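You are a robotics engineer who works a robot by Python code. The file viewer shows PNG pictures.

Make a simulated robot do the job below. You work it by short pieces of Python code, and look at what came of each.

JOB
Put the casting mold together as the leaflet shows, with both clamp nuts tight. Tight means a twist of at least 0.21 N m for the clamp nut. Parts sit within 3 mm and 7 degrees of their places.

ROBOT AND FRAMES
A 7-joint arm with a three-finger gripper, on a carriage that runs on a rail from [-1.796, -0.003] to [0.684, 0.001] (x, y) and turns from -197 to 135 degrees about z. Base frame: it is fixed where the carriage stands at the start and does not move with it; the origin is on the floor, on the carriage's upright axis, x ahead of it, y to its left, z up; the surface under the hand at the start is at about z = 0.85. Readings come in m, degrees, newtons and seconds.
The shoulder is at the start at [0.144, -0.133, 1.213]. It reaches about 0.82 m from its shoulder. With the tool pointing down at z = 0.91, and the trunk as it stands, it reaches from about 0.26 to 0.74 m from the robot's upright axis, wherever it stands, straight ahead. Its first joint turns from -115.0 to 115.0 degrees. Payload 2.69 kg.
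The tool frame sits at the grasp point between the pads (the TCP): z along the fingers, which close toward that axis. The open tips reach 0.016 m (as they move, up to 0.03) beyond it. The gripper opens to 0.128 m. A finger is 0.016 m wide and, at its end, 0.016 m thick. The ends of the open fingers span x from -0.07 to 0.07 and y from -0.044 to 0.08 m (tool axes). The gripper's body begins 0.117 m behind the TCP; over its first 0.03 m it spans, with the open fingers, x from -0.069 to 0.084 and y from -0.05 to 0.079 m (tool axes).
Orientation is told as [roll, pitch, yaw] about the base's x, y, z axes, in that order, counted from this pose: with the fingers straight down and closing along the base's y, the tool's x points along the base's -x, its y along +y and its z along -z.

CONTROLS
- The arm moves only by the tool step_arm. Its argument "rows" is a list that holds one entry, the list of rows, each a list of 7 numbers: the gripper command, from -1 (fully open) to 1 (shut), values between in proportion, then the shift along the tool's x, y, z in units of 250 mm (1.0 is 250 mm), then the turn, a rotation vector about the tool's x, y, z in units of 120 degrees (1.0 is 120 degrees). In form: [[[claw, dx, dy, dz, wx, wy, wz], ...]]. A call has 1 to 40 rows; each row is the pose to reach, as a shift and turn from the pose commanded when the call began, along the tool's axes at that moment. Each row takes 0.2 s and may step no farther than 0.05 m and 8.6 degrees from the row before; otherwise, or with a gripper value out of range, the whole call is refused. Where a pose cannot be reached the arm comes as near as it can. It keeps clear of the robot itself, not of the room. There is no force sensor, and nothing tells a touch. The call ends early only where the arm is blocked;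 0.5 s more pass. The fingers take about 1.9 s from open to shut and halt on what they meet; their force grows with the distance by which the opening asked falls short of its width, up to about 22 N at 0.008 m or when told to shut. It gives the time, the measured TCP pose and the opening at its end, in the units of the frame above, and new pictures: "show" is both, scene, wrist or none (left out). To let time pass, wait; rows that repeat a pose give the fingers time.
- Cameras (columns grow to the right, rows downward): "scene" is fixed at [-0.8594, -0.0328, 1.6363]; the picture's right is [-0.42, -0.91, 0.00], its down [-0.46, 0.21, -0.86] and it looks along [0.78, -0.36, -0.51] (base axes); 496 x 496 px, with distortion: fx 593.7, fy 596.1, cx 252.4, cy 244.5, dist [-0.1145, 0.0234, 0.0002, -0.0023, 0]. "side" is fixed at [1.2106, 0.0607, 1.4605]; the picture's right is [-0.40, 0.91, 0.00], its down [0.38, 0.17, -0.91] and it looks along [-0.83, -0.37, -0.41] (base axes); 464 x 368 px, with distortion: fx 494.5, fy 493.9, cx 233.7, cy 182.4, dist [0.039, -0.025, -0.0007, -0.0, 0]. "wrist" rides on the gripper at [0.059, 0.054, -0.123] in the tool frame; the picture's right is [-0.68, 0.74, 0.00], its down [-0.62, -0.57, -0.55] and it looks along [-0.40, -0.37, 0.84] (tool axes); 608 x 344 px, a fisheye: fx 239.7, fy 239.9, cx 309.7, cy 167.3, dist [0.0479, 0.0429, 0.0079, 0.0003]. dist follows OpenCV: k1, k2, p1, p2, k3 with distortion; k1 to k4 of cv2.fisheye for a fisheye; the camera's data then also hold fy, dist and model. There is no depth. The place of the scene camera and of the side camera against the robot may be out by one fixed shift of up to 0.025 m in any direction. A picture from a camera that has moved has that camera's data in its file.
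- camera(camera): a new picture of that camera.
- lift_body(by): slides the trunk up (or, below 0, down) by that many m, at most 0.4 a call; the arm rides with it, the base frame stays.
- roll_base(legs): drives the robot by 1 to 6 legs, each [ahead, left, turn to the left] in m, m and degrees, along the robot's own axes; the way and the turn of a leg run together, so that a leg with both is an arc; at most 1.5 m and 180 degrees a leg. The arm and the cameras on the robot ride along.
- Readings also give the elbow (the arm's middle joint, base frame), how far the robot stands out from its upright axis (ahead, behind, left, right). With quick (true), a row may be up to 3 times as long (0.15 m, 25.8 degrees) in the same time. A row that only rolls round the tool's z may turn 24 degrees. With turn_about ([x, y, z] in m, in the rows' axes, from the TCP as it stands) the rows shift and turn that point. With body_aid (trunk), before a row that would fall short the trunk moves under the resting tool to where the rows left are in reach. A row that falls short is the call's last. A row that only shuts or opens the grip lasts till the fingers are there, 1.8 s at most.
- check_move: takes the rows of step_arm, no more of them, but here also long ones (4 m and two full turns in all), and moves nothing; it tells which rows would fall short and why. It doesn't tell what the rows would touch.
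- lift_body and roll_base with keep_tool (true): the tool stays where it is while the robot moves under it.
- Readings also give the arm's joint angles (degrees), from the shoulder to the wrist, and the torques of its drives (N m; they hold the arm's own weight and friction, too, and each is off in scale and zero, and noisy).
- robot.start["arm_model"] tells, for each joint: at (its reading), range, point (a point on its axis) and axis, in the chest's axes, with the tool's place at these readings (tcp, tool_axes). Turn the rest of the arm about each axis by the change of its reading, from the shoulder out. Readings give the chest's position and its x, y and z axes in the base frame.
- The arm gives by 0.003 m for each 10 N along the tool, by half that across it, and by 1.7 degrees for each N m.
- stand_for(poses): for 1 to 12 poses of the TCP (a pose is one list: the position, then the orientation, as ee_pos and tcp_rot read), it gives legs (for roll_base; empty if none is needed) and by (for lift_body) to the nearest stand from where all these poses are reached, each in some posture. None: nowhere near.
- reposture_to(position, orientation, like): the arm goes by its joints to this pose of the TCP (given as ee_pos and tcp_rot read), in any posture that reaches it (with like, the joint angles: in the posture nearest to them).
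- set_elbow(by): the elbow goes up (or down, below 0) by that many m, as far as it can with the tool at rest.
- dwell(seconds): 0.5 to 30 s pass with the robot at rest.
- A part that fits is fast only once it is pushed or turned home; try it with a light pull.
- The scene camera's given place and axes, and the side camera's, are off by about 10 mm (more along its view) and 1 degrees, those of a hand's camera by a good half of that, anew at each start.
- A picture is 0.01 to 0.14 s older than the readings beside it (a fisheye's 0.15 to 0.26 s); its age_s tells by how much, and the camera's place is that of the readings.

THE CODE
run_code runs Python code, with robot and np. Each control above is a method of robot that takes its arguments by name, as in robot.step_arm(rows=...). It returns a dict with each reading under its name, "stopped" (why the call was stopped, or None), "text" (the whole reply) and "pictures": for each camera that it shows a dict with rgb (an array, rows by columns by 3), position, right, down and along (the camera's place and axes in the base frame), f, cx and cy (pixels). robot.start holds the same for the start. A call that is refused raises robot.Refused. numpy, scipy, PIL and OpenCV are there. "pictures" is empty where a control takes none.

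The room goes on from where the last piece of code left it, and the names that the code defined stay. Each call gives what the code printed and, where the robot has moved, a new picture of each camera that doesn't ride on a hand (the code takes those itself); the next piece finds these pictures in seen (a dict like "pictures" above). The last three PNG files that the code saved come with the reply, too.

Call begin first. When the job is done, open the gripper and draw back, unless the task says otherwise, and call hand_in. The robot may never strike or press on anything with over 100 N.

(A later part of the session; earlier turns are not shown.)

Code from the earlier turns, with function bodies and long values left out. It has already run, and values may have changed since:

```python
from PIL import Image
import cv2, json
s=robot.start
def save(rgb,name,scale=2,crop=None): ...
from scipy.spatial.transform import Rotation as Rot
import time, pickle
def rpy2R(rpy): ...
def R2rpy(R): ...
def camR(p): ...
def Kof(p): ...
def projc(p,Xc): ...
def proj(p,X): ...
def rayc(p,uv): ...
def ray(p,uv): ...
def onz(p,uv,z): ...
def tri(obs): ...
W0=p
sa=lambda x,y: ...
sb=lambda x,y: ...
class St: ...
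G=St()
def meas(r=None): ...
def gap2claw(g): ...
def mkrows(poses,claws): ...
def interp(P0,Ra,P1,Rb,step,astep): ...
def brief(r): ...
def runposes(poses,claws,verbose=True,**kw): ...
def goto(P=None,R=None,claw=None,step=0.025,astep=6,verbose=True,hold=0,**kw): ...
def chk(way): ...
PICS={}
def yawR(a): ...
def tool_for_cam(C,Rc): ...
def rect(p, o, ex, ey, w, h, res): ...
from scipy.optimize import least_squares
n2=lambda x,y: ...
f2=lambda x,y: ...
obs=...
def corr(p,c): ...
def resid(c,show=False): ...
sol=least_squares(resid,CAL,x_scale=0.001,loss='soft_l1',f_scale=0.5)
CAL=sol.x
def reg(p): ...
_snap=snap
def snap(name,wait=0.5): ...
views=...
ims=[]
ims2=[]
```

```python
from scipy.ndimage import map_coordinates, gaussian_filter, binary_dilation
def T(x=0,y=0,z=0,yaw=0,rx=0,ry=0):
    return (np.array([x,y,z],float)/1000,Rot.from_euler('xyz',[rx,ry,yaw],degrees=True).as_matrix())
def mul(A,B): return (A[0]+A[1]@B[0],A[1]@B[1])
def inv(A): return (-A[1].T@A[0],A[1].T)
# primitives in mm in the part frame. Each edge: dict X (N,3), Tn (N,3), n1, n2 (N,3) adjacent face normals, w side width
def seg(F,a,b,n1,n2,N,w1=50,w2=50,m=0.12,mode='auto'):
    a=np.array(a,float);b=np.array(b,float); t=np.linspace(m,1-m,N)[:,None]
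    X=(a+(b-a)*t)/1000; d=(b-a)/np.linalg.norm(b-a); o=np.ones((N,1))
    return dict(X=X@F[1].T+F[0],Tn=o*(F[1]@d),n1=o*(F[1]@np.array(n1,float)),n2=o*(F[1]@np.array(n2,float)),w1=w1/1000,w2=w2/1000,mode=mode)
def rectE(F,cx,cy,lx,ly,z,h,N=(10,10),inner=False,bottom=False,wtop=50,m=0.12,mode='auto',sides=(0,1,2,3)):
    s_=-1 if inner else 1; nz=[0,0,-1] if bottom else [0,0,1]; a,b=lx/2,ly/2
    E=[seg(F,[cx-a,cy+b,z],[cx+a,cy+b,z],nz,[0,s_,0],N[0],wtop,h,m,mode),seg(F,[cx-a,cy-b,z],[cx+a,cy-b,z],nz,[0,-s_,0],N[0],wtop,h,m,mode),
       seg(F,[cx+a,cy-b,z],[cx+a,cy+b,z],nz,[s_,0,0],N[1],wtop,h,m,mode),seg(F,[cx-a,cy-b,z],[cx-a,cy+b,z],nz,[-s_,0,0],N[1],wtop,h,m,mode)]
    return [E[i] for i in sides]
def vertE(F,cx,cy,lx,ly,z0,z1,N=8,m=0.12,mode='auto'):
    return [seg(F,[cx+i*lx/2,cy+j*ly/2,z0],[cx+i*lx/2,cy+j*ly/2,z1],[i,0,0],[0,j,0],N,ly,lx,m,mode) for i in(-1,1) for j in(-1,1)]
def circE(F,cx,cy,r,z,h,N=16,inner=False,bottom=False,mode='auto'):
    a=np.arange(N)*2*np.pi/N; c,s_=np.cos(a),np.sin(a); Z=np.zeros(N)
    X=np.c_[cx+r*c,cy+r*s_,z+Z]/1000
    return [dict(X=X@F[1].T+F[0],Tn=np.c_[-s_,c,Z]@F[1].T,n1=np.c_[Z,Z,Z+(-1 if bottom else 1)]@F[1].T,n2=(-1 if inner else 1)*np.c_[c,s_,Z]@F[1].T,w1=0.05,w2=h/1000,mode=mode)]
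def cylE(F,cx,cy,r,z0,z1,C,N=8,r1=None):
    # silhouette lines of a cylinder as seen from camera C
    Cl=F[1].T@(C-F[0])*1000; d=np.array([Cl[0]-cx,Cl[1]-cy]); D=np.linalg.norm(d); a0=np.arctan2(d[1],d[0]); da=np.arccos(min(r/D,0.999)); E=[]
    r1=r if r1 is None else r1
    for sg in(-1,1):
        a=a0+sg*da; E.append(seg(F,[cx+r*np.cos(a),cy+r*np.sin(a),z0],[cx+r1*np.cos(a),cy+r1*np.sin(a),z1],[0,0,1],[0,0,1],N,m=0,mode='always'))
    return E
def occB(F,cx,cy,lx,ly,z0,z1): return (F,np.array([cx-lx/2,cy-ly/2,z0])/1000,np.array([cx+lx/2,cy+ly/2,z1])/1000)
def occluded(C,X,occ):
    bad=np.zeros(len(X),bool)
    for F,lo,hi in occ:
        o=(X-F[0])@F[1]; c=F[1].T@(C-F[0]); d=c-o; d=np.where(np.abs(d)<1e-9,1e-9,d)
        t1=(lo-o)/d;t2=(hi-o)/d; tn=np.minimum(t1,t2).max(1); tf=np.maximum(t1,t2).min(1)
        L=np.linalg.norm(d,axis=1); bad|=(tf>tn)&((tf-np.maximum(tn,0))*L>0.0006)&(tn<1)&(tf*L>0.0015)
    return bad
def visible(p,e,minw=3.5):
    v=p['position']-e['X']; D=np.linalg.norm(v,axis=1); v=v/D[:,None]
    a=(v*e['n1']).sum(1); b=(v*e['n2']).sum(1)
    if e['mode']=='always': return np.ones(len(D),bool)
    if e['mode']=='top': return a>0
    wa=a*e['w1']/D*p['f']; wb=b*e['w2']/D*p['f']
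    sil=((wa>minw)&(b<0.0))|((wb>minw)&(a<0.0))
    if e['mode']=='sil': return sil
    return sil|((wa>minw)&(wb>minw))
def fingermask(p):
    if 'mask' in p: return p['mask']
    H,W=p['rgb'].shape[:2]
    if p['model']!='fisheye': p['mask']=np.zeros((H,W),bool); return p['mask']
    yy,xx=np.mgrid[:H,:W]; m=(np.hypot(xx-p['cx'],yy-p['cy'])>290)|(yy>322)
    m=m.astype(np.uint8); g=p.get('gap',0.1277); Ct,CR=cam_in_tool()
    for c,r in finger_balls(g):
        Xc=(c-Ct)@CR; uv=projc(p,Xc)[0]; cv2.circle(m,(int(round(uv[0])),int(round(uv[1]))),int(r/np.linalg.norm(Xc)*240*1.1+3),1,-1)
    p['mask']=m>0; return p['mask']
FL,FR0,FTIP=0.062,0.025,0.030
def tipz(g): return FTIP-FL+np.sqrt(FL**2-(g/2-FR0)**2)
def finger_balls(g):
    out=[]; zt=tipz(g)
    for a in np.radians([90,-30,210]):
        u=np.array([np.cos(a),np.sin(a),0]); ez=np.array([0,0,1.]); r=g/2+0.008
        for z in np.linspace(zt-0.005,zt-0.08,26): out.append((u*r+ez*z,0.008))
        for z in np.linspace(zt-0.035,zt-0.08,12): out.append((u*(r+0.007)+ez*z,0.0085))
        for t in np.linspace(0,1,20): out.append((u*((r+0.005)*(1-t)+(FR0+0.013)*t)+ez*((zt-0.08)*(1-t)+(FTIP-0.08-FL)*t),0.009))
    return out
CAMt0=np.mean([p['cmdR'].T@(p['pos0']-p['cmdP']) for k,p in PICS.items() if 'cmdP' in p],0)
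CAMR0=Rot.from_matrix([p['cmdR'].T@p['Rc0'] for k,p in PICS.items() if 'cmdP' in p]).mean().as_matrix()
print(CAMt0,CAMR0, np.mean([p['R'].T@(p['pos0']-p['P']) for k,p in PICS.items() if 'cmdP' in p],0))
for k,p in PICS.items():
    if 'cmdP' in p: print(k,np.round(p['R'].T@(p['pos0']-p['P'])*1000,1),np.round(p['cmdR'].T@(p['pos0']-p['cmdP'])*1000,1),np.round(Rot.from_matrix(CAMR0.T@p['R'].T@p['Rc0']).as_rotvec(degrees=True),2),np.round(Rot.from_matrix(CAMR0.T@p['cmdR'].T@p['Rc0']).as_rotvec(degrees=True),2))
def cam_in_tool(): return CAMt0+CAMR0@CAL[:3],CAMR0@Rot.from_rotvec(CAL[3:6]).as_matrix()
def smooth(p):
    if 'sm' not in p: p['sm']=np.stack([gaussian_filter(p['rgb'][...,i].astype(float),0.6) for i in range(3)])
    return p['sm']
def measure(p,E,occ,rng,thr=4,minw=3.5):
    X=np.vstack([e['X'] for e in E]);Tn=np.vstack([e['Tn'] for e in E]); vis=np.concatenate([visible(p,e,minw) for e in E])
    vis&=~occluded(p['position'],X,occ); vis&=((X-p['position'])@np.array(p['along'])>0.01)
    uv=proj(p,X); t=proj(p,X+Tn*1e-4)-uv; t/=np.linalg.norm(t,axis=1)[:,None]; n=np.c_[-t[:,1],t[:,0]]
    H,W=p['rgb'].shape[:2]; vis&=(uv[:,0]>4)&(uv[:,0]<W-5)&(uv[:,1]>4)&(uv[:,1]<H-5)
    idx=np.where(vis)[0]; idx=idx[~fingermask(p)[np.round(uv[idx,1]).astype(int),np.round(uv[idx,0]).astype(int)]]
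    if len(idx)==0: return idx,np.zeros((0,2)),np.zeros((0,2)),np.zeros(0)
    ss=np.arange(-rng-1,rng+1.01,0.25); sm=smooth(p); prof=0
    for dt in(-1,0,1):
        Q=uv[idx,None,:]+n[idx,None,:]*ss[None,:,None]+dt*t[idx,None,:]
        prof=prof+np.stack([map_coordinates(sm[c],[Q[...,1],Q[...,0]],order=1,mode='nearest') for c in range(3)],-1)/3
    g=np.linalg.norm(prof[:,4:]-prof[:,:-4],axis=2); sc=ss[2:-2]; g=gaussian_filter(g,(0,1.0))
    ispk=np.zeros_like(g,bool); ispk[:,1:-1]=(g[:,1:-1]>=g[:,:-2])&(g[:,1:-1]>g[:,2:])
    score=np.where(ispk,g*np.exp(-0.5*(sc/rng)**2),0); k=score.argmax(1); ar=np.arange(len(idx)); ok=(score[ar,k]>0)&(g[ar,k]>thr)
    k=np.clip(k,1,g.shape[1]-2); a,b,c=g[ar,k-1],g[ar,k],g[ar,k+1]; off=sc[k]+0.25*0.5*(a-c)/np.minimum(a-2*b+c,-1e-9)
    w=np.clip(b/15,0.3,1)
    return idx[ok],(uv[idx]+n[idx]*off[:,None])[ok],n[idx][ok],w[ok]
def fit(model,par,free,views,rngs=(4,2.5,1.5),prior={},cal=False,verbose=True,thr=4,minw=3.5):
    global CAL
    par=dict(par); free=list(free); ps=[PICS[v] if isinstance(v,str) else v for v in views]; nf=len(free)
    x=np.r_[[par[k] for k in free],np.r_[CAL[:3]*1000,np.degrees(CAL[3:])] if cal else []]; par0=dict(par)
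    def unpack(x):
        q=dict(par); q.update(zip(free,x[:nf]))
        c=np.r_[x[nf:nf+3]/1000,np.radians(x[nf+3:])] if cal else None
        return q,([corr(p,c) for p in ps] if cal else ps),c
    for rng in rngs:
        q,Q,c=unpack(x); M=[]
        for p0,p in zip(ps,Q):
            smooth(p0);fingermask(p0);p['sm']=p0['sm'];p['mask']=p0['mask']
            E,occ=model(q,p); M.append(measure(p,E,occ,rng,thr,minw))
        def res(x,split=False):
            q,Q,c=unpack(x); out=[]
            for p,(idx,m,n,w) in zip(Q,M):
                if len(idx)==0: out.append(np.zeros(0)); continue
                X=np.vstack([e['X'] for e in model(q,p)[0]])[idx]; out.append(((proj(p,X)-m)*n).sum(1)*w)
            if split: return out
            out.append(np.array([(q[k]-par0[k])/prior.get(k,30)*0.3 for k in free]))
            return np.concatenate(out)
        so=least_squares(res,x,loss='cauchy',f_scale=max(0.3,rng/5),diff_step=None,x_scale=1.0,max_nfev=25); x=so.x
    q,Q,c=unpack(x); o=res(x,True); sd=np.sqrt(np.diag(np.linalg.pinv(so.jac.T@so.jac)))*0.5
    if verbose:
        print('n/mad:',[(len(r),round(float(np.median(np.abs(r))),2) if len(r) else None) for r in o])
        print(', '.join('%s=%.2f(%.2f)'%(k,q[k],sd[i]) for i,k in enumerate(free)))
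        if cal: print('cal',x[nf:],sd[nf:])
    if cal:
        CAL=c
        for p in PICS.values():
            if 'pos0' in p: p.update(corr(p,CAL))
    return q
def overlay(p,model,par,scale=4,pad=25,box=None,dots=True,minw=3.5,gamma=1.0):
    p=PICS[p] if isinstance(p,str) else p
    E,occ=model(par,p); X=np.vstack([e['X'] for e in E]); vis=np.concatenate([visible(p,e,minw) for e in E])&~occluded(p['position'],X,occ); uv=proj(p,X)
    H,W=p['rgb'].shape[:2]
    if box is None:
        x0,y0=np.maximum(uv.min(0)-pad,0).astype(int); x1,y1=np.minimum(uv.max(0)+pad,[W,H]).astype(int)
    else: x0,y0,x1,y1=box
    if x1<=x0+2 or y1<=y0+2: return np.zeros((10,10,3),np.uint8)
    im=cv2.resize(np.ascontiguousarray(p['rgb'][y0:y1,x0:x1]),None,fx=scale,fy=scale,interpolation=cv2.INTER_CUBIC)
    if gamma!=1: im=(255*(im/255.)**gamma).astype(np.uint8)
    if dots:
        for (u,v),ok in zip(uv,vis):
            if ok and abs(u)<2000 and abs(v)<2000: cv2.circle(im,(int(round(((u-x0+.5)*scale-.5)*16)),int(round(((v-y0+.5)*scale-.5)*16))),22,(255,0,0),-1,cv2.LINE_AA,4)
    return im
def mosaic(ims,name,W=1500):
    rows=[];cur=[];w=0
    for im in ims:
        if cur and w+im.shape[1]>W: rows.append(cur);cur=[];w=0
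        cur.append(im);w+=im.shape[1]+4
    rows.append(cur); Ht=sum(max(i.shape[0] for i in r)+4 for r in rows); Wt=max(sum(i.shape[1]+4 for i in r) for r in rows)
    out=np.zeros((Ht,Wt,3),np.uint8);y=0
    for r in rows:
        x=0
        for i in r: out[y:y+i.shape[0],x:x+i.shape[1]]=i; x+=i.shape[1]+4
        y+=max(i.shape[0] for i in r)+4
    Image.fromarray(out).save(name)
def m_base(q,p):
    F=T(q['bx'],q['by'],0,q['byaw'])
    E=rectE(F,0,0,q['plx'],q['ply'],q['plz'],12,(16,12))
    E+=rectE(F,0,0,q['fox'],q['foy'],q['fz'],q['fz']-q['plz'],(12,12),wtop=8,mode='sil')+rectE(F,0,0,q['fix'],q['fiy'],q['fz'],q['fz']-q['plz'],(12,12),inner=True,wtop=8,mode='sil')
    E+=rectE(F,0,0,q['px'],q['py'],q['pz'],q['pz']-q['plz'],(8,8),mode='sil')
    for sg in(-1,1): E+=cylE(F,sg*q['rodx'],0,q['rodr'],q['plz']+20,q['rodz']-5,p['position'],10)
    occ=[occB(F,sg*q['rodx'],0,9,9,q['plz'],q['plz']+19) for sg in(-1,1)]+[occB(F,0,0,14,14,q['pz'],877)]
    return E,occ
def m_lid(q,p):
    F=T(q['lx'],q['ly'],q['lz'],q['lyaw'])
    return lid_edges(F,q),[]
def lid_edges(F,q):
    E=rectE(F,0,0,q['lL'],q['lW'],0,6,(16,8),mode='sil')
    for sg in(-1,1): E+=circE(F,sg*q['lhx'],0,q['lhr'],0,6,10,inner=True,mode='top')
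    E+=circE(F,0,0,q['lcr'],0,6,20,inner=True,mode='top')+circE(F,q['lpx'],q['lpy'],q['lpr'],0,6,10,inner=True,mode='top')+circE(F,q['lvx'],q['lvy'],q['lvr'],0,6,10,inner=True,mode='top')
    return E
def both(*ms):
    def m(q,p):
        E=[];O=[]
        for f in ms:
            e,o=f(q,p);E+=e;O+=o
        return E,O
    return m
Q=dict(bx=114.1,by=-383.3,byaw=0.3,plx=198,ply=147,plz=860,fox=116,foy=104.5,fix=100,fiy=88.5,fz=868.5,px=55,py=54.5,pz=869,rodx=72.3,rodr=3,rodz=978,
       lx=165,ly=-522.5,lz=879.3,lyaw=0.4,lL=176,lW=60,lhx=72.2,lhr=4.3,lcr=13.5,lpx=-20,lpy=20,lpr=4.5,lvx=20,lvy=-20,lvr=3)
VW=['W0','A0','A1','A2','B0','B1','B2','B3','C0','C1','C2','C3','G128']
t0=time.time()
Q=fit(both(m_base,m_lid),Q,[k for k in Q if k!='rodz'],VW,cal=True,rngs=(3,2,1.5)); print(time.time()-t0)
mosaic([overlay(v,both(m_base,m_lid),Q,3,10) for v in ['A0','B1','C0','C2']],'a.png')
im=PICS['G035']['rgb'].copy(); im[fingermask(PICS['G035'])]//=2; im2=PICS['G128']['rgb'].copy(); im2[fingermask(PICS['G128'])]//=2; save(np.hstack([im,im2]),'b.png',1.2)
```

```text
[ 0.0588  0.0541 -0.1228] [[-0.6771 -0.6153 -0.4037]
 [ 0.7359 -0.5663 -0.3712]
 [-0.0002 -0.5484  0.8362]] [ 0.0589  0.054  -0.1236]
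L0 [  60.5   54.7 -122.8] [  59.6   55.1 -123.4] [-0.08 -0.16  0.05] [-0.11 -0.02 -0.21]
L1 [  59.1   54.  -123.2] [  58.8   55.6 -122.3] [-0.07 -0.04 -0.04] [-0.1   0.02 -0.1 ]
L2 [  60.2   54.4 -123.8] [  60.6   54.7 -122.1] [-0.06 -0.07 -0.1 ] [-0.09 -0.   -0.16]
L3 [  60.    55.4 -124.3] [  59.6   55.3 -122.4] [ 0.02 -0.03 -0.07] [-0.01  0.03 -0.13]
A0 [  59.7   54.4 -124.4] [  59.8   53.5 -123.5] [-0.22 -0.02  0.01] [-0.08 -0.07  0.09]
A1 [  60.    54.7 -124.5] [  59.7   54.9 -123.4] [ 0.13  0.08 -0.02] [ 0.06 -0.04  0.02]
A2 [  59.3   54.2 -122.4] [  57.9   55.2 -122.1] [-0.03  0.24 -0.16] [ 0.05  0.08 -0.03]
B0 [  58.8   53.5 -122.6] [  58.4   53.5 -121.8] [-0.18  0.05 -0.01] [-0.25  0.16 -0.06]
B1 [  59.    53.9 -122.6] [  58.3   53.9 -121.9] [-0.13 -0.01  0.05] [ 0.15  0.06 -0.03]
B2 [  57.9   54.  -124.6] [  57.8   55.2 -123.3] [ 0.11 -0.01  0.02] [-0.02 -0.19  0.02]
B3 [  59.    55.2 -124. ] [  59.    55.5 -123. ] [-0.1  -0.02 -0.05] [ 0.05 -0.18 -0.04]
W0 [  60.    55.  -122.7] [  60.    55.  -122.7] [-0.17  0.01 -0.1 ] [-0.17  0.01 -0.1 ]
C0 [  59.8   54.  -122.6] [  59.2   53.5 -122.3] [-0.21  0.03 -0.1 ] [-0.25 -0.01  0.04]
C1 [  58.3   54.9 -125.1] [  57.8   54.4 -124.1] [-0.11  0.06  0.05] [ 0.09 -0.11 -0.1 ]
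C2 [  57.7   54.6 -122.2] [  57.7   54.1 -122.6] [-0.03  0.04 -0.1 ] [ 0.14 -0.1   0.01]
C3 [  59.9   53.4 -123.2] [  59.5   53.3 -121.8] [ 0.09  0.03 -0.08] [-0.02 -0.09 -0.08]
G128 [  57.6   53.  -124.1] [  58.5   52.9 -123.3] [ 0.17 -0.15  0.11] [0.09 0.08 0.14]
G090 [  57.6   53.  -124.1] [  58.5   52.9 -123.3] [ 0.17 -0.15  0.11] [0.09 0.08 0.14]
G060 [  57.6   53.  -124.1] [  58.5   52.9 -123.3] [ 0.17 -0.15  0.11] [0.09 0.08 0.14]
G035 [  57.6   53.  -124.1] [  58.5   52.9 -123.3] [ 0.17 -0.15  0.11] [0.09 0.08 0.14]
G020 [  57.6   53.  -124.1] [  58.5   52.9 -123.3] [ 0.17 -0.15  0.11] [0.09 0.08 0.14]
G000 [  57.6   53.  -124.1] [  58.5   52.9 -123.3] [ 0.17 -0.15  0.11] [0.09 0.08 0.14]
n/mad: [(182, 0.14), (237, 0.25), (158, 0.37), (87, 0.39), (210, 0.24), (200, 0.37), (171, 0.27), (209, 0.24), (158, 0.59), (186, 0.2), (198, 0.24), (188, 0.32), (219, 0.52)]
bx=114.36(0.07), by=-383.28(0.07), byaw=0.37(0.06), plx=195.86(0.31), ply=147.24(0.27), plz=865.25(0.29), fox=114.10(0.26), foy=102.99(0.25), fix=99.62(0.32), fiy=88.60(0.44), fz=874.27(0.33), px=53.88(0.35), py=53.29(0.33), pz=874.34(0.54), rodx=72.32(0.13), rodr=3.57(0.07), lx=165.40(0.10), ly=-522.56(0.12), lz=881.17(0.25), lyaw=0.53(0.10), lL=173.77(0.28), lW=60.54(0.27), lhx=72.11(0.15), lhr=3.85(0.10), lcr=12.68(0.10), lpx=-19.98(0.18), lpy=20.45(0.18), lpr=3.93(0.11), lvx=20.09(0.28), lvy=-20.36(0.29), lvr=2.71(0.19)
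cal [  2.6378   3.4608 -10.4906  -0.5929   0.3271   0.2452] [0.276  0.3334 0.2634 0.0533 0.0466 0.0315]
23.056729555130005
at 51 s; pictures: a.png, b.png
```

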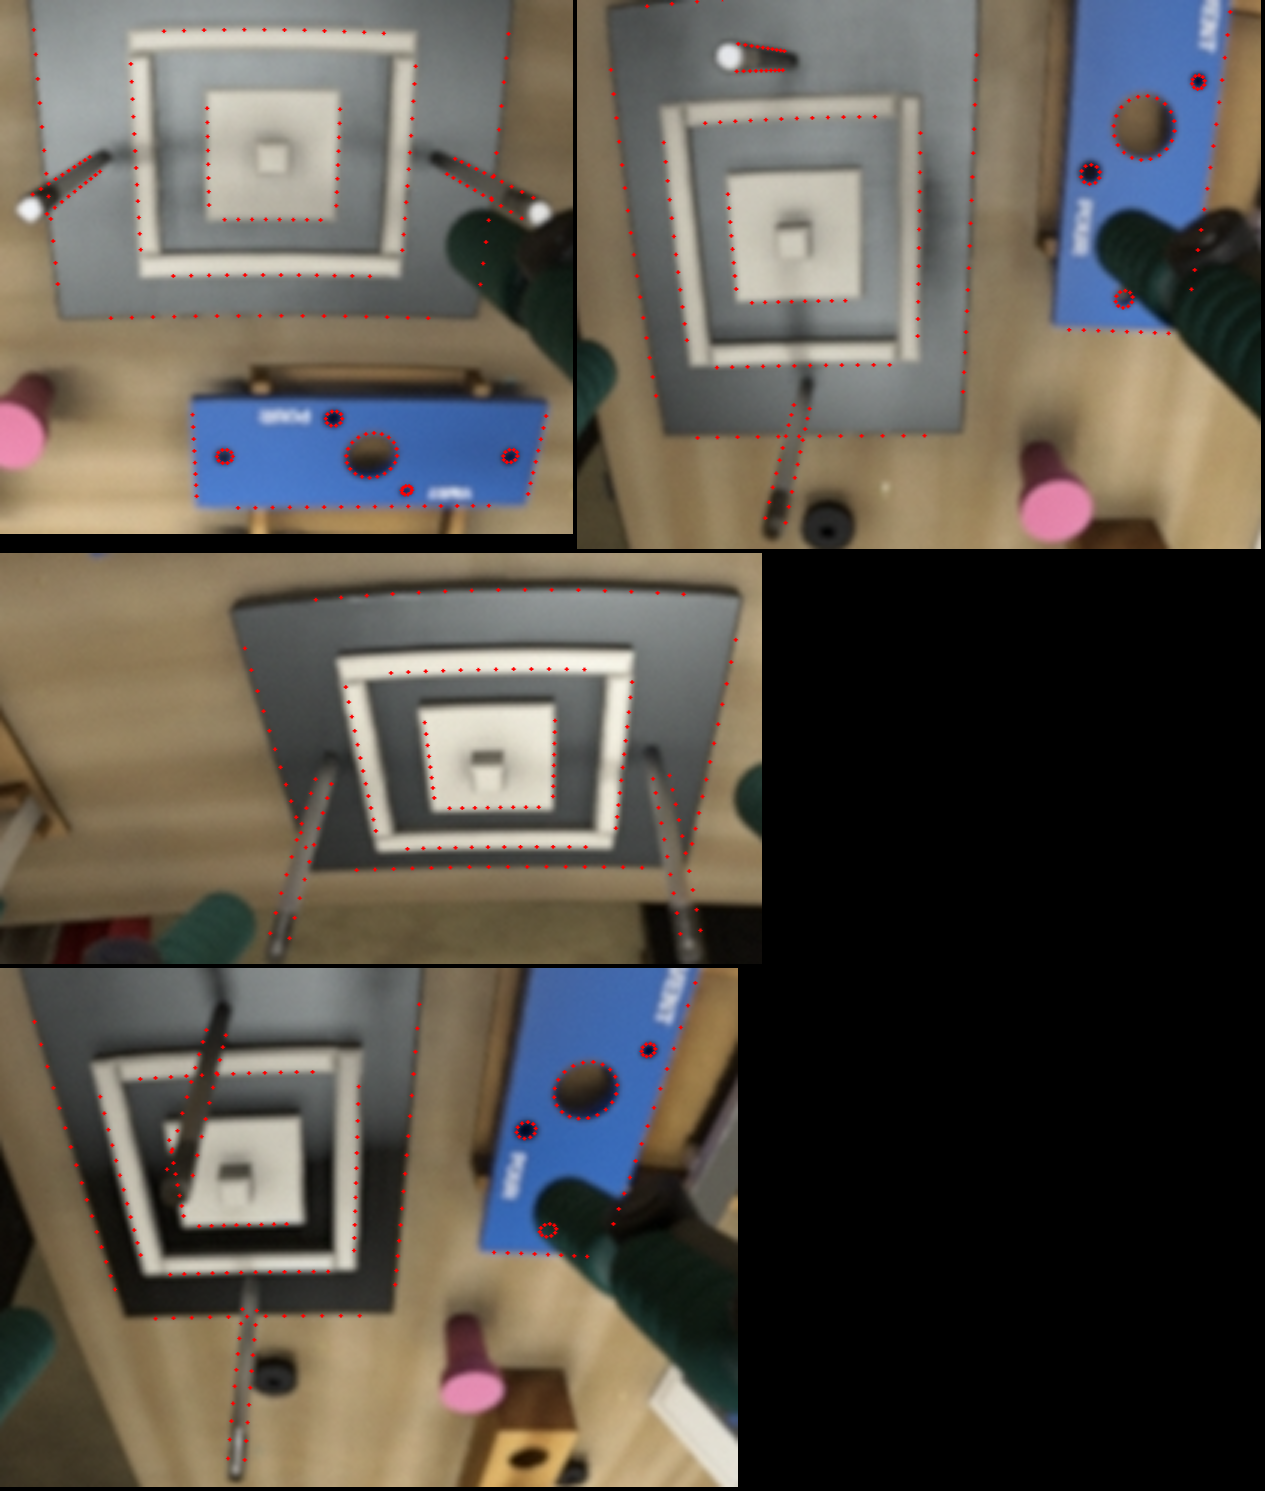

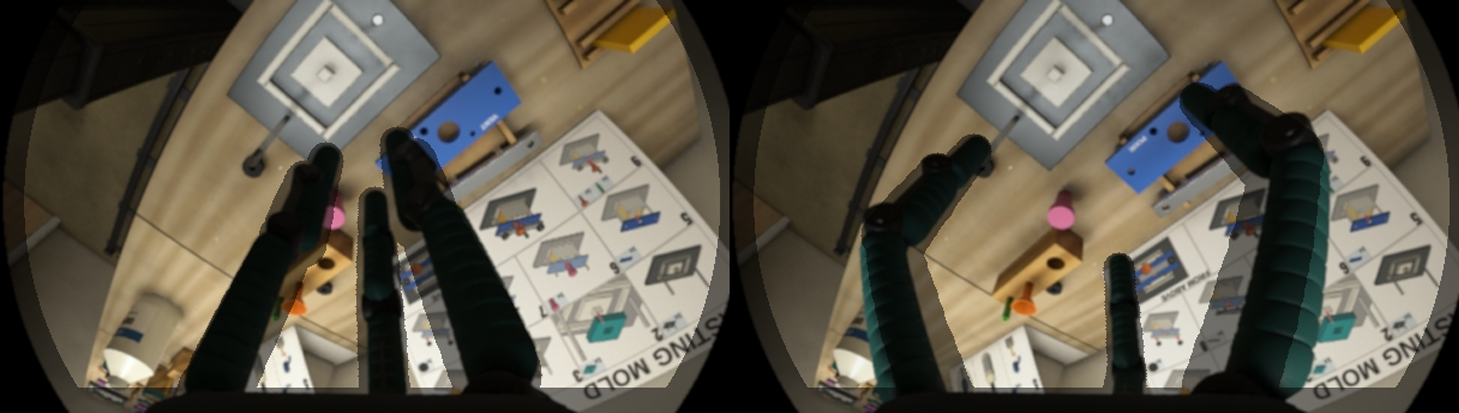

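```python
def fitBA(model,par,free,views,rngs=(2,1.5),cal=True,sp=0.6,sr=0.1,prior={},verbose=True,thr=4,minw=3.5):
    global CAL
    par=dict(par); free=list(free); ps=[PICS[v] for v in views]; nf=len(free); nv=len(ps); par0=dict(par)
    tosi=lambda c:np.r_[c[:3]/1000,np.radians(c[3:])]
    c0=np.r_[CAL[:3]*1000,np.degrees(CAL[3:])]
    x=np.r_[[par[k] for k in free],c0,np.zeros(6*nv)]
    def getq(x): q=dict(par); q.update(zip(free,x[:nf])); return q
    def getp(x,i): return corr(ps[i],tosi(x[nf:nf+6]+x[nf+6+6*i:nf+12+6*i]))
    for rng in rngs:
        q=getq(x); M=[]
        for i,p0 in enumerate(ps):
            smooth(p0);fingermask(p0); p=getp(x,i); E,occ=model(q,p); M.append(measure(p,E,occ,rng,thr,minw))
        def pts(q,i,p): return np.vstack([e['X'] for e in model(q,p)[0]])[M[i][0]]
        def rv(X,i,p): return ((proj(p,X)-M[i][1])*M[i][2]).sum(1)*M[i][3] if len(X) else np.zeros(0)
        for it in range(3):
            H=np.zeros((len(x),len(x)));g=np.zeros(len(x)); q=getq(x); st=[]
            for i in range(nv):
                if len(M[i][0])==0: st.append((0,None)); continue
                p=getp(x,i); X=pts(q,i,p); r=rv(X,i,p); J=np.zeros((len(r),len(x))); st.append((len(r),round(float(np.median(np.abs(r))),2)))
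                for j,k in enumerate(free):
                    q2=dict(q);q2[k]+=0.01; J[:,j]=(rv(pts(q2,i,p),i,p)-r)/0.01
                for j in range(6):
                    x2=x.copy();x2[nf+j]+=0.01; J[:,nf+j]=J[:,nf+6+6*i+j]=(rv(X,i,getp(x2,i))-r)/0.01
                w=1/(1+(r/0.3)**2)/0.4**2; H+=J.T@(J*w[:,None]); g+=J.T@(r*w)
            sig=np.r_[[prior.get(k,30) for k in free],np.full(6,30 if cal else 1e-4),np.tile([sp]*3+[sr]*3,nv)]; x0=np.r_[[par0[k] for k in free],c0,np.zeros(6*nv)]
            H+=np.diag(1/sig**2); g+=(x-x0)/sig**2; x=x-np.linalg.solve(H,g)
    sd=np.sqrt(np.diag(np.linalg.inv(H))); q=getq(x)
    if verbose:
        print('n/mad:',st); print(', '.join('%s=%.2f(%.2f)'%(k,q[k],sd[i]) for i,k in enumerate(free)))
        if cal: print('cal',x[nf:nf+6],sd[nf:nf+6])
    if cal:
        CAL=tosi(x[nf:nf+6])
        for p in PICS.values():
            if 'pos0' in p: p.update(corr(p,CAL))
    for i,p in enumerate(ps): p.update(getp(x,i)); p['dv']=x[nf+6+6*i:nf+12+6*i]
    return q
t0=time.time()
Q=fitBA(both(m_base,m_lid),Q,[k for k in Q if k!='rodz'],VW,rngs=(2.5,1.5,1.2)); print(time.time()-t0)
def toolpose(p):
    Ct,CR=cam_in_tool(); R=camR(p)@CR.T; return p['position']-R@Ct,R
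for v in VW:
    p=PICS[v]; P,R=toolpose(p)
    print(v,np.round(p['dv'],2),'vs cmd',np.round((P-p['cmdP'])*1000,1),np.round(Rot.from_matrix(R@p['cmdR'].T).as_rotvec(degrees=True),2),'vs meas',np.round((P-p['P'])*1000,1),np.round(Rot.from_matrix(R@p['R'].T).as_rotvec(degrees=True),2))
print(cam_in_tool())
def m_fing(q,p):
    F=toolpose(p); F=mul(F,T(q['fx'],q['fy'],0,q['fyaw'],q['frx'],q['fry'])); E=[]; g=p['gap']*1000
    zt=q['ftip']-q['FL']+np.sqrt(q['FL']**2-(g/2-q['FR0'])**2)
    for a in np.radians([90,-30,210]):
        r=g/2+q['fo']; cx,cy=r*np.cos(a),r*np.sin(a)
        E+=cylE(F,cx,cy,q['fr'],zt-20,zt-5,p['position'],6)
        E+=circE(F,cx,cy,q['fr2'],zt,20,24,mode='sil')
    return E,[]
QF=dict(fx=0,fy=0,fyaw=0,frx=0,fry=0,ftip=30,FL=62,FR0=25,fo=8,fr=8,fr2=7)
mosaic([overlay(v,m_fing,QF,4,12,gamma=0.6) for v in ['B3','G060','G020']],'a.png',1800)
```

```text
n/mad: [(180, 0.14), (238, 0.15), (160, 0.26), (87, 0.15), (210, 0.19), (202, 0.18), (169, 0.16), (205, 0.2), (158, 0.29), (185, 0.11), (194, 0.17), (185, 0.17), (219, 0.18)]
bx=114.51(0.25), by=-382.81(0.25), byaw=0.19(0.13), plx=196.96(0.55), ply=148.80(0.43), plz=865.07(0.99), fox=113.88(0.34), foy=102.62(0.30), fix=99.21(0.32), fiy=88.69(0.31), fz=875.98(0.98), px=53.80(0.24), py=53.43(0.22), pz=876.07(0.99), rodx=72.09(0.20), rodr=3.56(0.03), lx=164.99(0.34), ly=-522.50(0.38), lz=882.56(0.96), lyaw=0.26(0.14), lL=173.89(0.48), lW=60.57(0.22), lhx=72.04(0.21), lhr=3.91(0.06), lcr=12.74(0.06), lpx=-19.98(0.10), lpy=20.51(0.10), lpr=4.01(0.06), lvx=19.88(0.14), lvy=-20.49(0.14), lvr=2.70(0.08)
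cal [  2.6889   4.4309 -11.3732  -0.5725   0.1882   0.4197] [0.3543 0.6846 0.9724 0.0489 0.0905 0.1022]
6.362541675567627
W0 [-0.    0.06  0.31 -0.04  0.02  0.08] vs cmd [-0.6  0.5 -0.1] [-0.13 -0.16  0.03] vs meas [-0.6  0.5 -0.1] [-0.13 -0.16  0.03]
A0 [0.4  0.22 0.17 0.12 0.06 0.01] vs cmd [-0.7  0.1  0.6] [ 0.04 -0.05 -0.09] vs meas [0.2 0.4 1.7] [-0.1  -0.05  0.01]
A1 [ 0.07 -0.05 -0.05  0.   -0.05 -0.07] vs cmd [-0.2  1.4  0.5] [ 0.06  0.11 -0.01] vs meas [-0.2  1.6  1.5] [0.13 0.03 0.09]
A2 [-0.34 -0.1   0.52 -0.02 -0.08  0.04] vs cmd [ 1.1 -0.1 -1.3] [ 0.03 -0.   -0.01] vs meas [-0.2  0.1 -0.9] [-0.04 -0.07  0.19]
B0 [ 0.15  0.23 -1.25  0.09 -0.03 -0.02] vs cmd [-0.2 -0.6  0.3] [-0.16  0.07  0.14] vs meas [-0.3  0.1  1. ] [-0.06  0.07  0.04]
B1 [-0.21  0.54 -0.41 -0.06 -0.    0.08] vs cmd [-0.6 -0.1 -0.4] [-0.07 -0.09 -0.01] vs meas [-0.7  0.5  0.7] [-0.06  0.19 -0.11]
B2 [-0.11  0.17  0.65  0.01 -0.05 -0.06] vs cmd [-1.  -0.2  0. ] [ 0.17 -0.15 -0.09] vs meas [-0.9  0.5  1.1] [-0.03 -0.14  0.  ]
B3 [ 0.16  0.05  0.22 -0.05  0.    0.09] vs cmd [-0.7 -0.9  0. ] [ 0.01 -0.13 -0.14] vs meas [-0.9 -0.4  1.2] [ 0.15  0.01 -0.04]
C0 [ 0.4  -0.68 -0.23 -0.06  0.02  0.01] vs cmd [ 0.2  0.2 -0.3] [ 0.31  0.06 -0.01] vs meas [ 0.2 -0.7 -0.4] [ 0.27 -0.04  0.09]
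C1 [-0.17 -0.57  0.1   0.01  0.03 -0.02] vs cmd [-0.7 -0.3  0.5] [-0.05 -0.17  0.04] vs meas [-1.5 -0.8  1.5] [0.03 0.13 0.05]
C2 [-0.22 -0.04 -0.02 -0.09  0.02 -0.05] vs cmd [-0.8 -0.3  0. ] [ 0.08 -0.05 -0.04] vs meas [-0.9 -1.  -0.2] [0.1  0.12 0.13]
C3 [ 0.3   0.43 -0.16 -0.03  0.06  0.05] vs cmd [-0.9  0.  -0.6] [-0.01  0.07 -0.02] vs meas [-0.3  0.7  0.4] [ 0.   -0.06  0.1 ]
G128 [-0.44 -0.25  0.15  0.12  0.01 -0.12] vs cmd [-0.9  0.3 -0.1] [ 0.1  -0.21  0.03] vs meas [-1.1 -0.   0.6] [ 0.3  -0.12 -0.07]
(array([ 0.0589,  0.0578, -0.1348]), array([[-0.6803, -0.6062, -0.412 ],
       [ 0.7329, -0.568 , -0.3744],
       [-0.007 , -0.5567,  0.8307]]))
at 51 s; pictures: a.png
```

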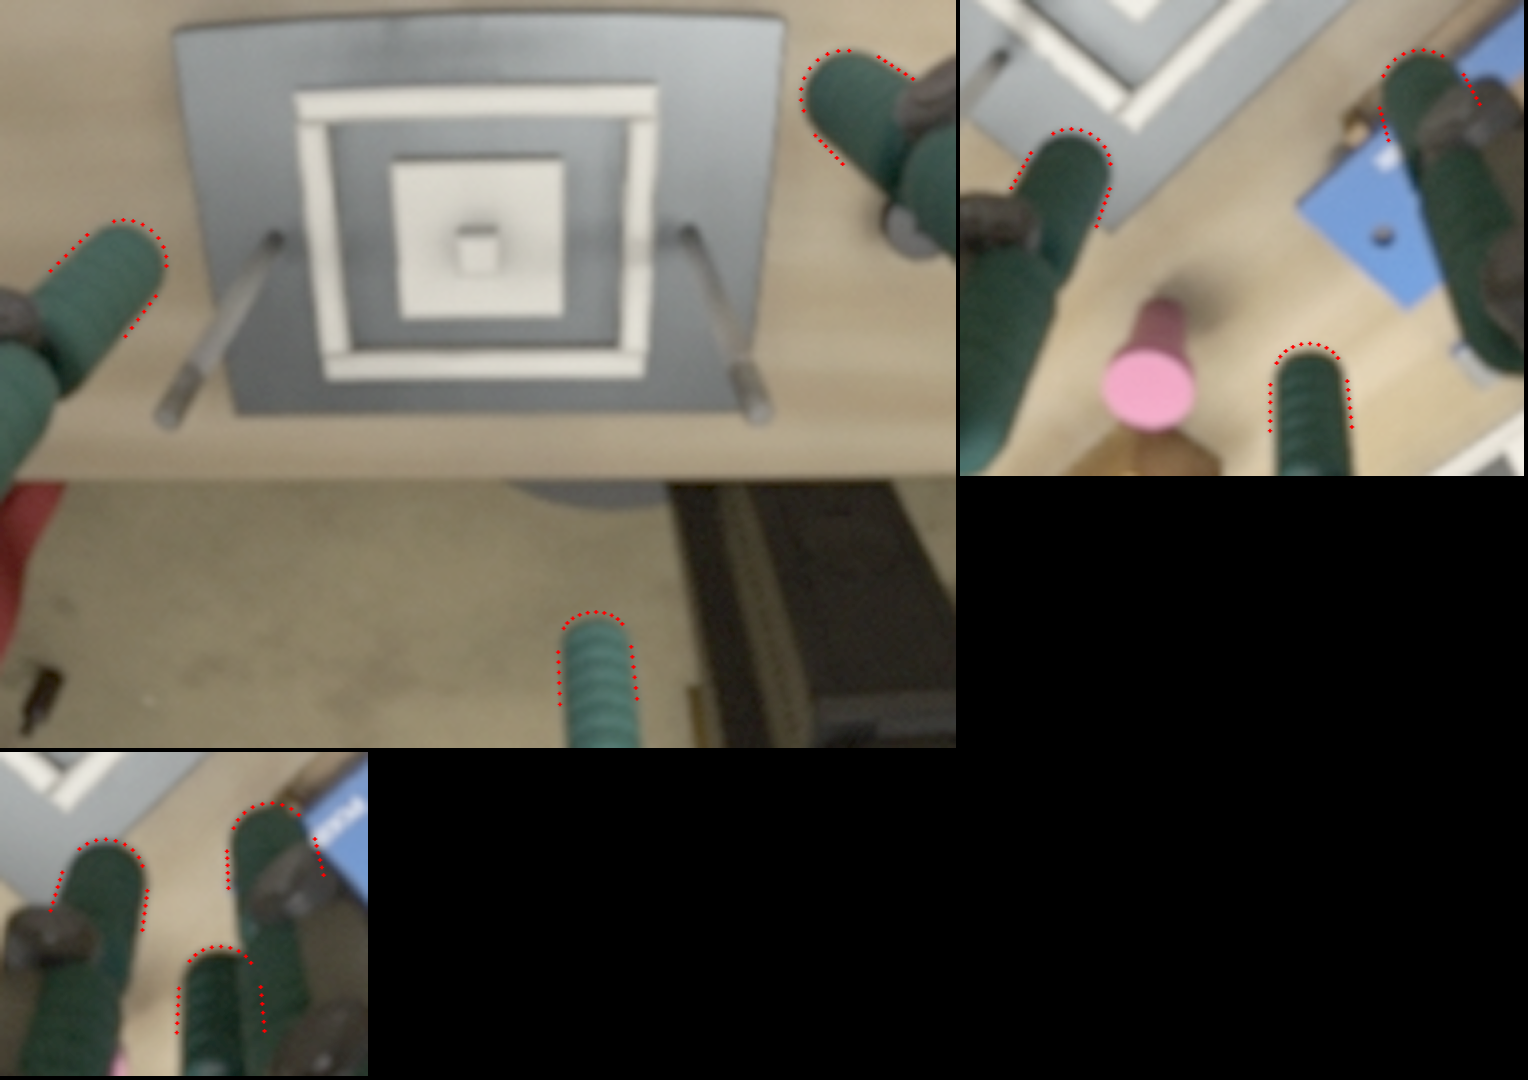

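```python
def nomask(v):
    p=dict(PICS[v]); p['mask']=np.zeros(p['rgb'].shape[:2],bool); return p
FV=[nomask(v) for v in ['G128','G090','G060','G035','G020','B3','B1','L0','L2','A1','A2']]
QF=fit(m_fing,QF,['fx','fy','fyaw','ftip','FL','FR0','fo','fr','fr2'],FV,rngs=(3,2,1.5),prior=dict(FL=5,FR0=3))
QF2=fit(m_fing,QF,['fx','fy','fyaw','ftip','FL','FR0','fo','fr','fr2','frx','fry'],FV,rngs=(1.5,),prior=dict(FL=5,FR0=3))
goto([0.25,-0.42,1.05],yawR(-92),claw=-1)
goto([0.42,-0.37,1.00],yawR(-92)); p=snap('D0')
goto([0.42,-0.37,1.00],yawR(-47)); p=snap('D1')
goto([0.42,-0.37,1.00],yawR(0)); p=snap('D2')
mosaic([cv2.resize(PICS[k]['rgb'],None,fx=2,fy=2,interpolation=cv2.INTER_CUBIC) for k in ['D0','D1','D2']],'a.png')
```

```text
code12:48: RuntimeWarning: invalid value encountered in sqrt
  zt=q['ftip']-q['FL']+np.sqrt(q['FL']**2-(g/2-q['FR0'])**2)
n/mad: [(64, 0.13), (63, 0.17), (61, 0.16), (58, 0.15), (50, 0.09), (64, 0.15), (64, 0.18), (64, 0.17), (64, 0.18), (62, 0.16), (64, 0.13)]
fx=0.01(0.10), fy=0.22(0.09), fyaw=-0.11(0.03), ftip=27.21(0.38), FL=69.12(2.75), FR0=22.50(0.86), fo=7.96(0.10), fr=7.55(0.03), fr2=7.29(0.09)
n/mad: [(64, 0.12), (63, 0.19), (61, 0.19), (58, 0.15), (50, 0.11), (64, 0.14), (64, 0.17), (64, 0.17), (64, 0.18), (62, 0.15), (64, 0.11)]
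fx=-0.07(0.12), fy=0.26(0.10), fyaw=-0.05(0.06), ftip=27.95(0.49), FL=68.66(2.57), FR0=22.39(0.82), fo=8.01(0.10), fr=7.57(0.03), fr2=7.16(0.10), frx=0.41(0.21), fry=-0.07(0.12)
t=53.1 pos [0.2508, -0.4202, 1.0501] rot [-0.3, -0.1, -92.2] gap 0.1212 err(mm) [ 0.8 -0.2  0.1] q [60.8, 7.0, 20.4, 121.2, -12.0, 44.8, 13.1]  
t=55.2 pos [0.4203, -0.3693, 0.9997] rot [-0.3, -0.1, -92.2] gap 0.1278 err(mm) [ 0.3  0.7 -0.3] q [43.2, 3.6, 35.4, 108.5, -11.2, 42.2, 34.8]  
t=57.7 pos [0.4193, -0.37, 1.0001] rot [0.1, 0.0, -46.9] gap 0.1278 err(mm) [-0.7  0.   0.1] q [48.8, -4.3, 35.2, 109.1, -10.5, 41.4, -8.4]  
t=60.1 pos [0.4191, -0.37, 0.9993] rot [0.0, -0.1, 0.4] gap 0.1278 err(mm) [-0.9  0.  -0.7] q [54.3, -12.2, 35.5, 108.4, -10.8, 41.8, -53.3]
at 61 s; pictures: scene, side
```

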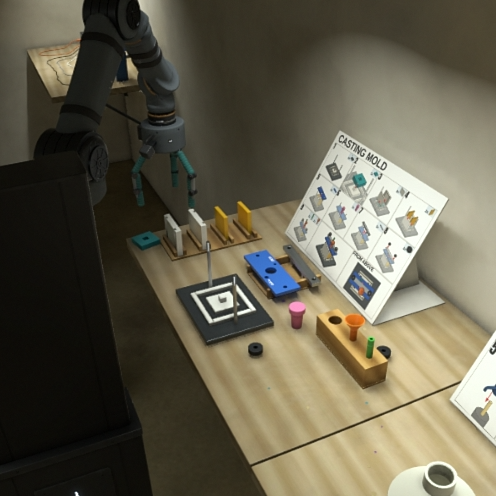

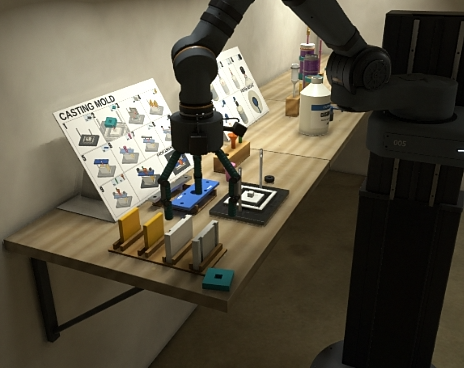

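```python
FL,FR0,FTIP=0.0691,0.0225,0.0277
def finger_balls(g):
    out=[]; zt=tipz(g)
    for a in np.radians([90,-30,210]):
        u=np.array([np.cos(a),np.sin(a),0]); ez=np.array([0,0,1.]); r=g/2+0.008
        for z in np.linspace(zt-0.004,zt-0.075,26): out.append((u*r+ez*z,0.008))
        for z in np.linspace(zt-0.033,zt-0.075,12): out.append((u*(r+0.006)+ez*z,0.008))
        for t in np.linspace(0,1,20): out.append((u*((r+0.007)*(1-t)+(FR0+0.017)*t)+ez*((zt-0.075)*(1-t)+(FTIP-0.075-FL)*t),0.009))
    return out
for k in ['D0','D1','D2']: save(PICS[k]['rgb'],k+'.png',2)
```

```text
at 61 s; pictures: D0.png, D1.png, D2.png
```

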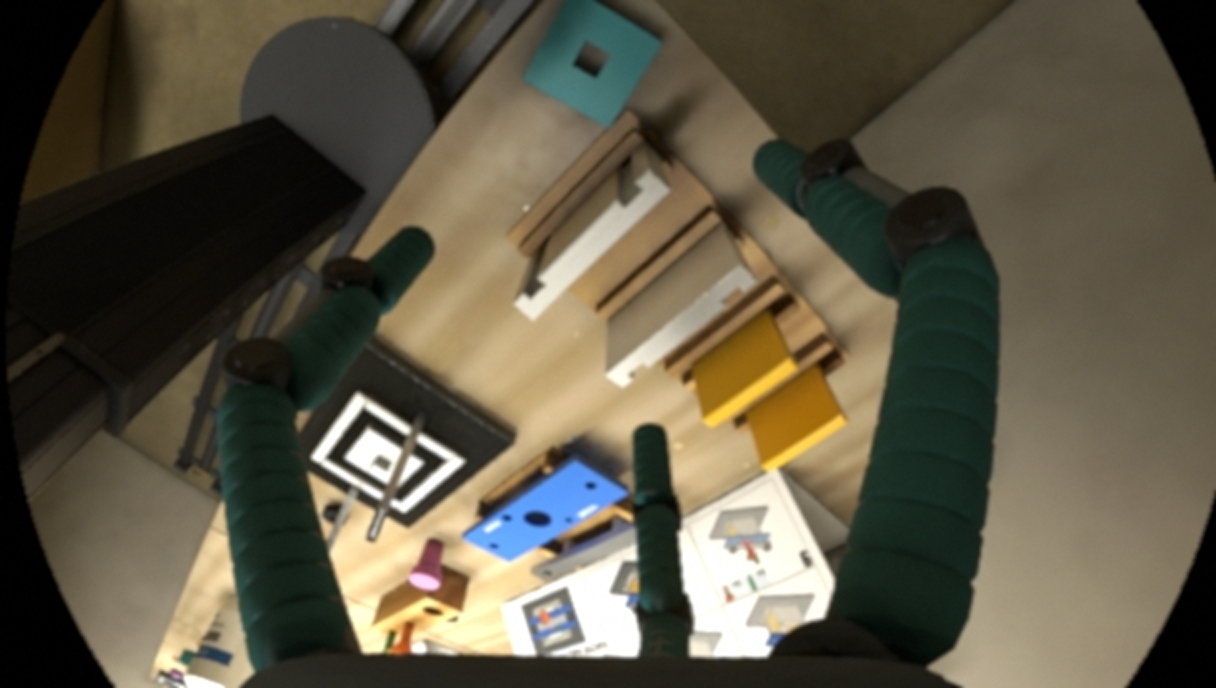

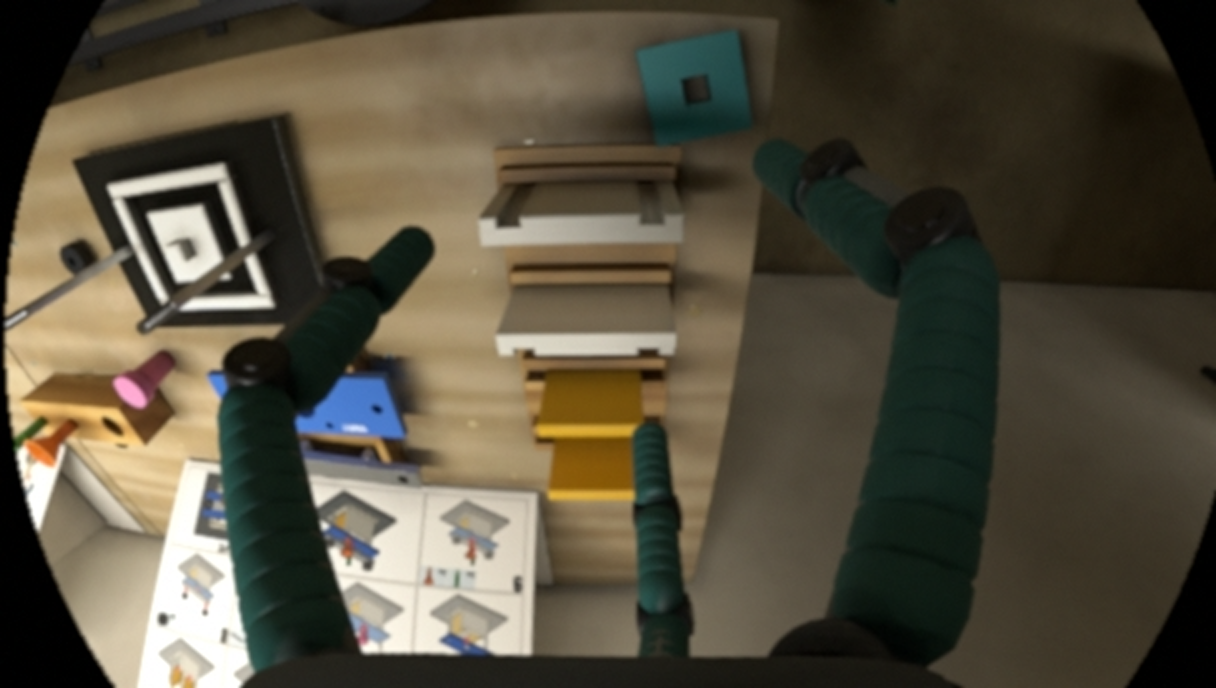

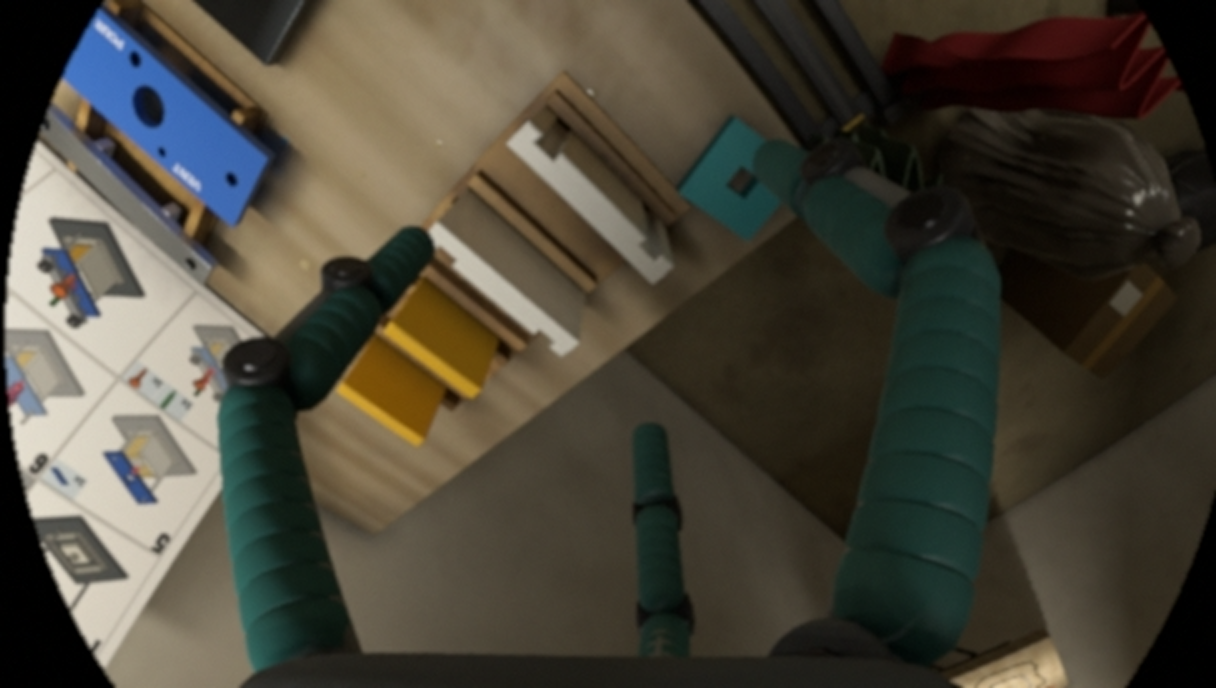

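```python
goto([0.42,-0.50,1.00],yawR(-47)); p=snap('D3')
goto([0.42,-0.50,1.00],yawR(-137),astep=8); p=snap('D4')
goto([0.42,-0.48,1.00],yawR(-227),astep=8); p=snap('D5')
goto([0.44,-0.34,1.00],yawR(-180),astep=8); p=snap('D6')
for k in ['D4','D5','D6']: save(PICS[k]['rgb'],k+'.png',2)
for nm,o in {'A_mm':{'D0':(533,320),'D1':(482,246),'D2':(507,144)},'A_pm':{'D0':(670,189),'D1':(683,241),'D2':(654,284)},'A_mp':{'D0':(514,303),'D1':(480,218),'D2':(528,121)},
 'B_mm':{'D0':(622,387),'D1':(500,356)},'B_pm':{'D0':(757,282),'D1':(675,354),'D2':(562,357)},'Y1_mm':{'D0':(711,428),'D1':(539,439)},'Y1_pm':{'D0':(797,370),'D2':(473,399)},
 'Y2_mm':{'D0':(769,472),'D1':(549,501),'D2':(337,389)},'Y2_pm':{'D0':(847,421),'D2':(417,445)},'t_mm':{'D0':(607,126),'D1':(657,146),'D2':(679,188)},'t_pm':{'D0':(662,43),'D1':(752,128),'D2':(748,240)},'t_mp':{'D0':(523,78),'D1':(637,52),'D2':(733,117)}}.items():
    print(nm,*tri([(PICS[v],n2(*uv)) for v,uv in o.items()]))
```

```text
t=63.1 pos [0.4187, -0.4997, 0.9997] rot [0.1, 0.1, -47.0] gap 0.1278 err(mm) [-1.3  0.3 -0.3] q [54.2, 0.2, 51.6, 73.2, -17.5, 64.6, -24.9]  
t=66.3 pos [0.4194, -0.5016, 1.0] rot [0.2, 0.1, -137.4] gap 0.1278 err(mm) [-0.6 -1.6  0. ] q [42.0, 16.5, 52.8, 70.6, -17.9, 66.3, 60.8]  
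t=69.6 pos [0.4198, -0.4788, 0.9988] rot [0.0, 0.2, 132.9] gap 0.1278 err(mm) [-0.2  1.2 -1.2] q [28.7, 32.6, 52.2, 72.0, -17.6, 65.2, 148.0]  
t=71.8 pos [0.4388, -0.3402, 0.9998] rot [0.2, 0.1, 179.9] gap 0.1278 err(mm) [-1.2 -0.2 -0.2] q [17.8, 34.0, 36.9, 105.2, -11.5, 43.9, 117.0]  
A_mm [ 0.3563 -0.3748  0.9266] [array([ 0. , -0.4]), array([-0.7, -0.4]), array([-0.2,  0.9])]
A_pm [ 0.4523 -0.374   0.9255] [array([-0. , -0.5]), array([-0.7, -0.2]), array([-0.1,  0.7])]
A_mp [ 0.3561 -0.3617  0.9241] [array([ 0. , -0.7]), array([-1.1, -0.2]), array([-0.1,  1.1])]
B_mm [ 0.3584 -0.4378  0.9299] [array([0.1, 0.2]), array([ 0.1, -0.2])]
B_pm [ 0.4523 -0.4397  0.9258] [array([ 0. , -0.7]), array([-0.8, -0.2]), array([-0.1,  0.8])]
Y1_mm [ 0.3742 -0.498   0.9325] [array([0.2, 0.6]), array([ 0.2, -0.6])]
Y1_pm [ 0.436  -0.5006  0.9279] [array([-0.6, -0.8]), array([-0.5,  0.8])]
Y2_mm [ 0.3717 -0.57    0.9242] [array([-0.2, -0.2]), array([-0.3, -1.4]), array([-0.7,  1.8])]
Y2_pm [ 0.4365 -0.5703  0.9223] [array([-0.3, -0.4]), array([-0.3,  0.4])]
t_mm [ 0.4438 -0.3413  0.8588] [array([ 0.1, -0.2]), array([-0.9, -1.2]), array([-0.4,  1.3])]
t_pm [ 0.4973 -0.3291  0.8617] [array([-0.1, -0.7]), array([-1. , -0.5]), array([-0.3,  0.9])]
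t_mp [ 0.4316 -0.2896  0.8582] [array([0.6, 0. ]), array([-1.1, -0.7]), array([0.3, 0.6])]
at 72 s; pictures: scene, side, D4.png, D5.png, D6.png
```

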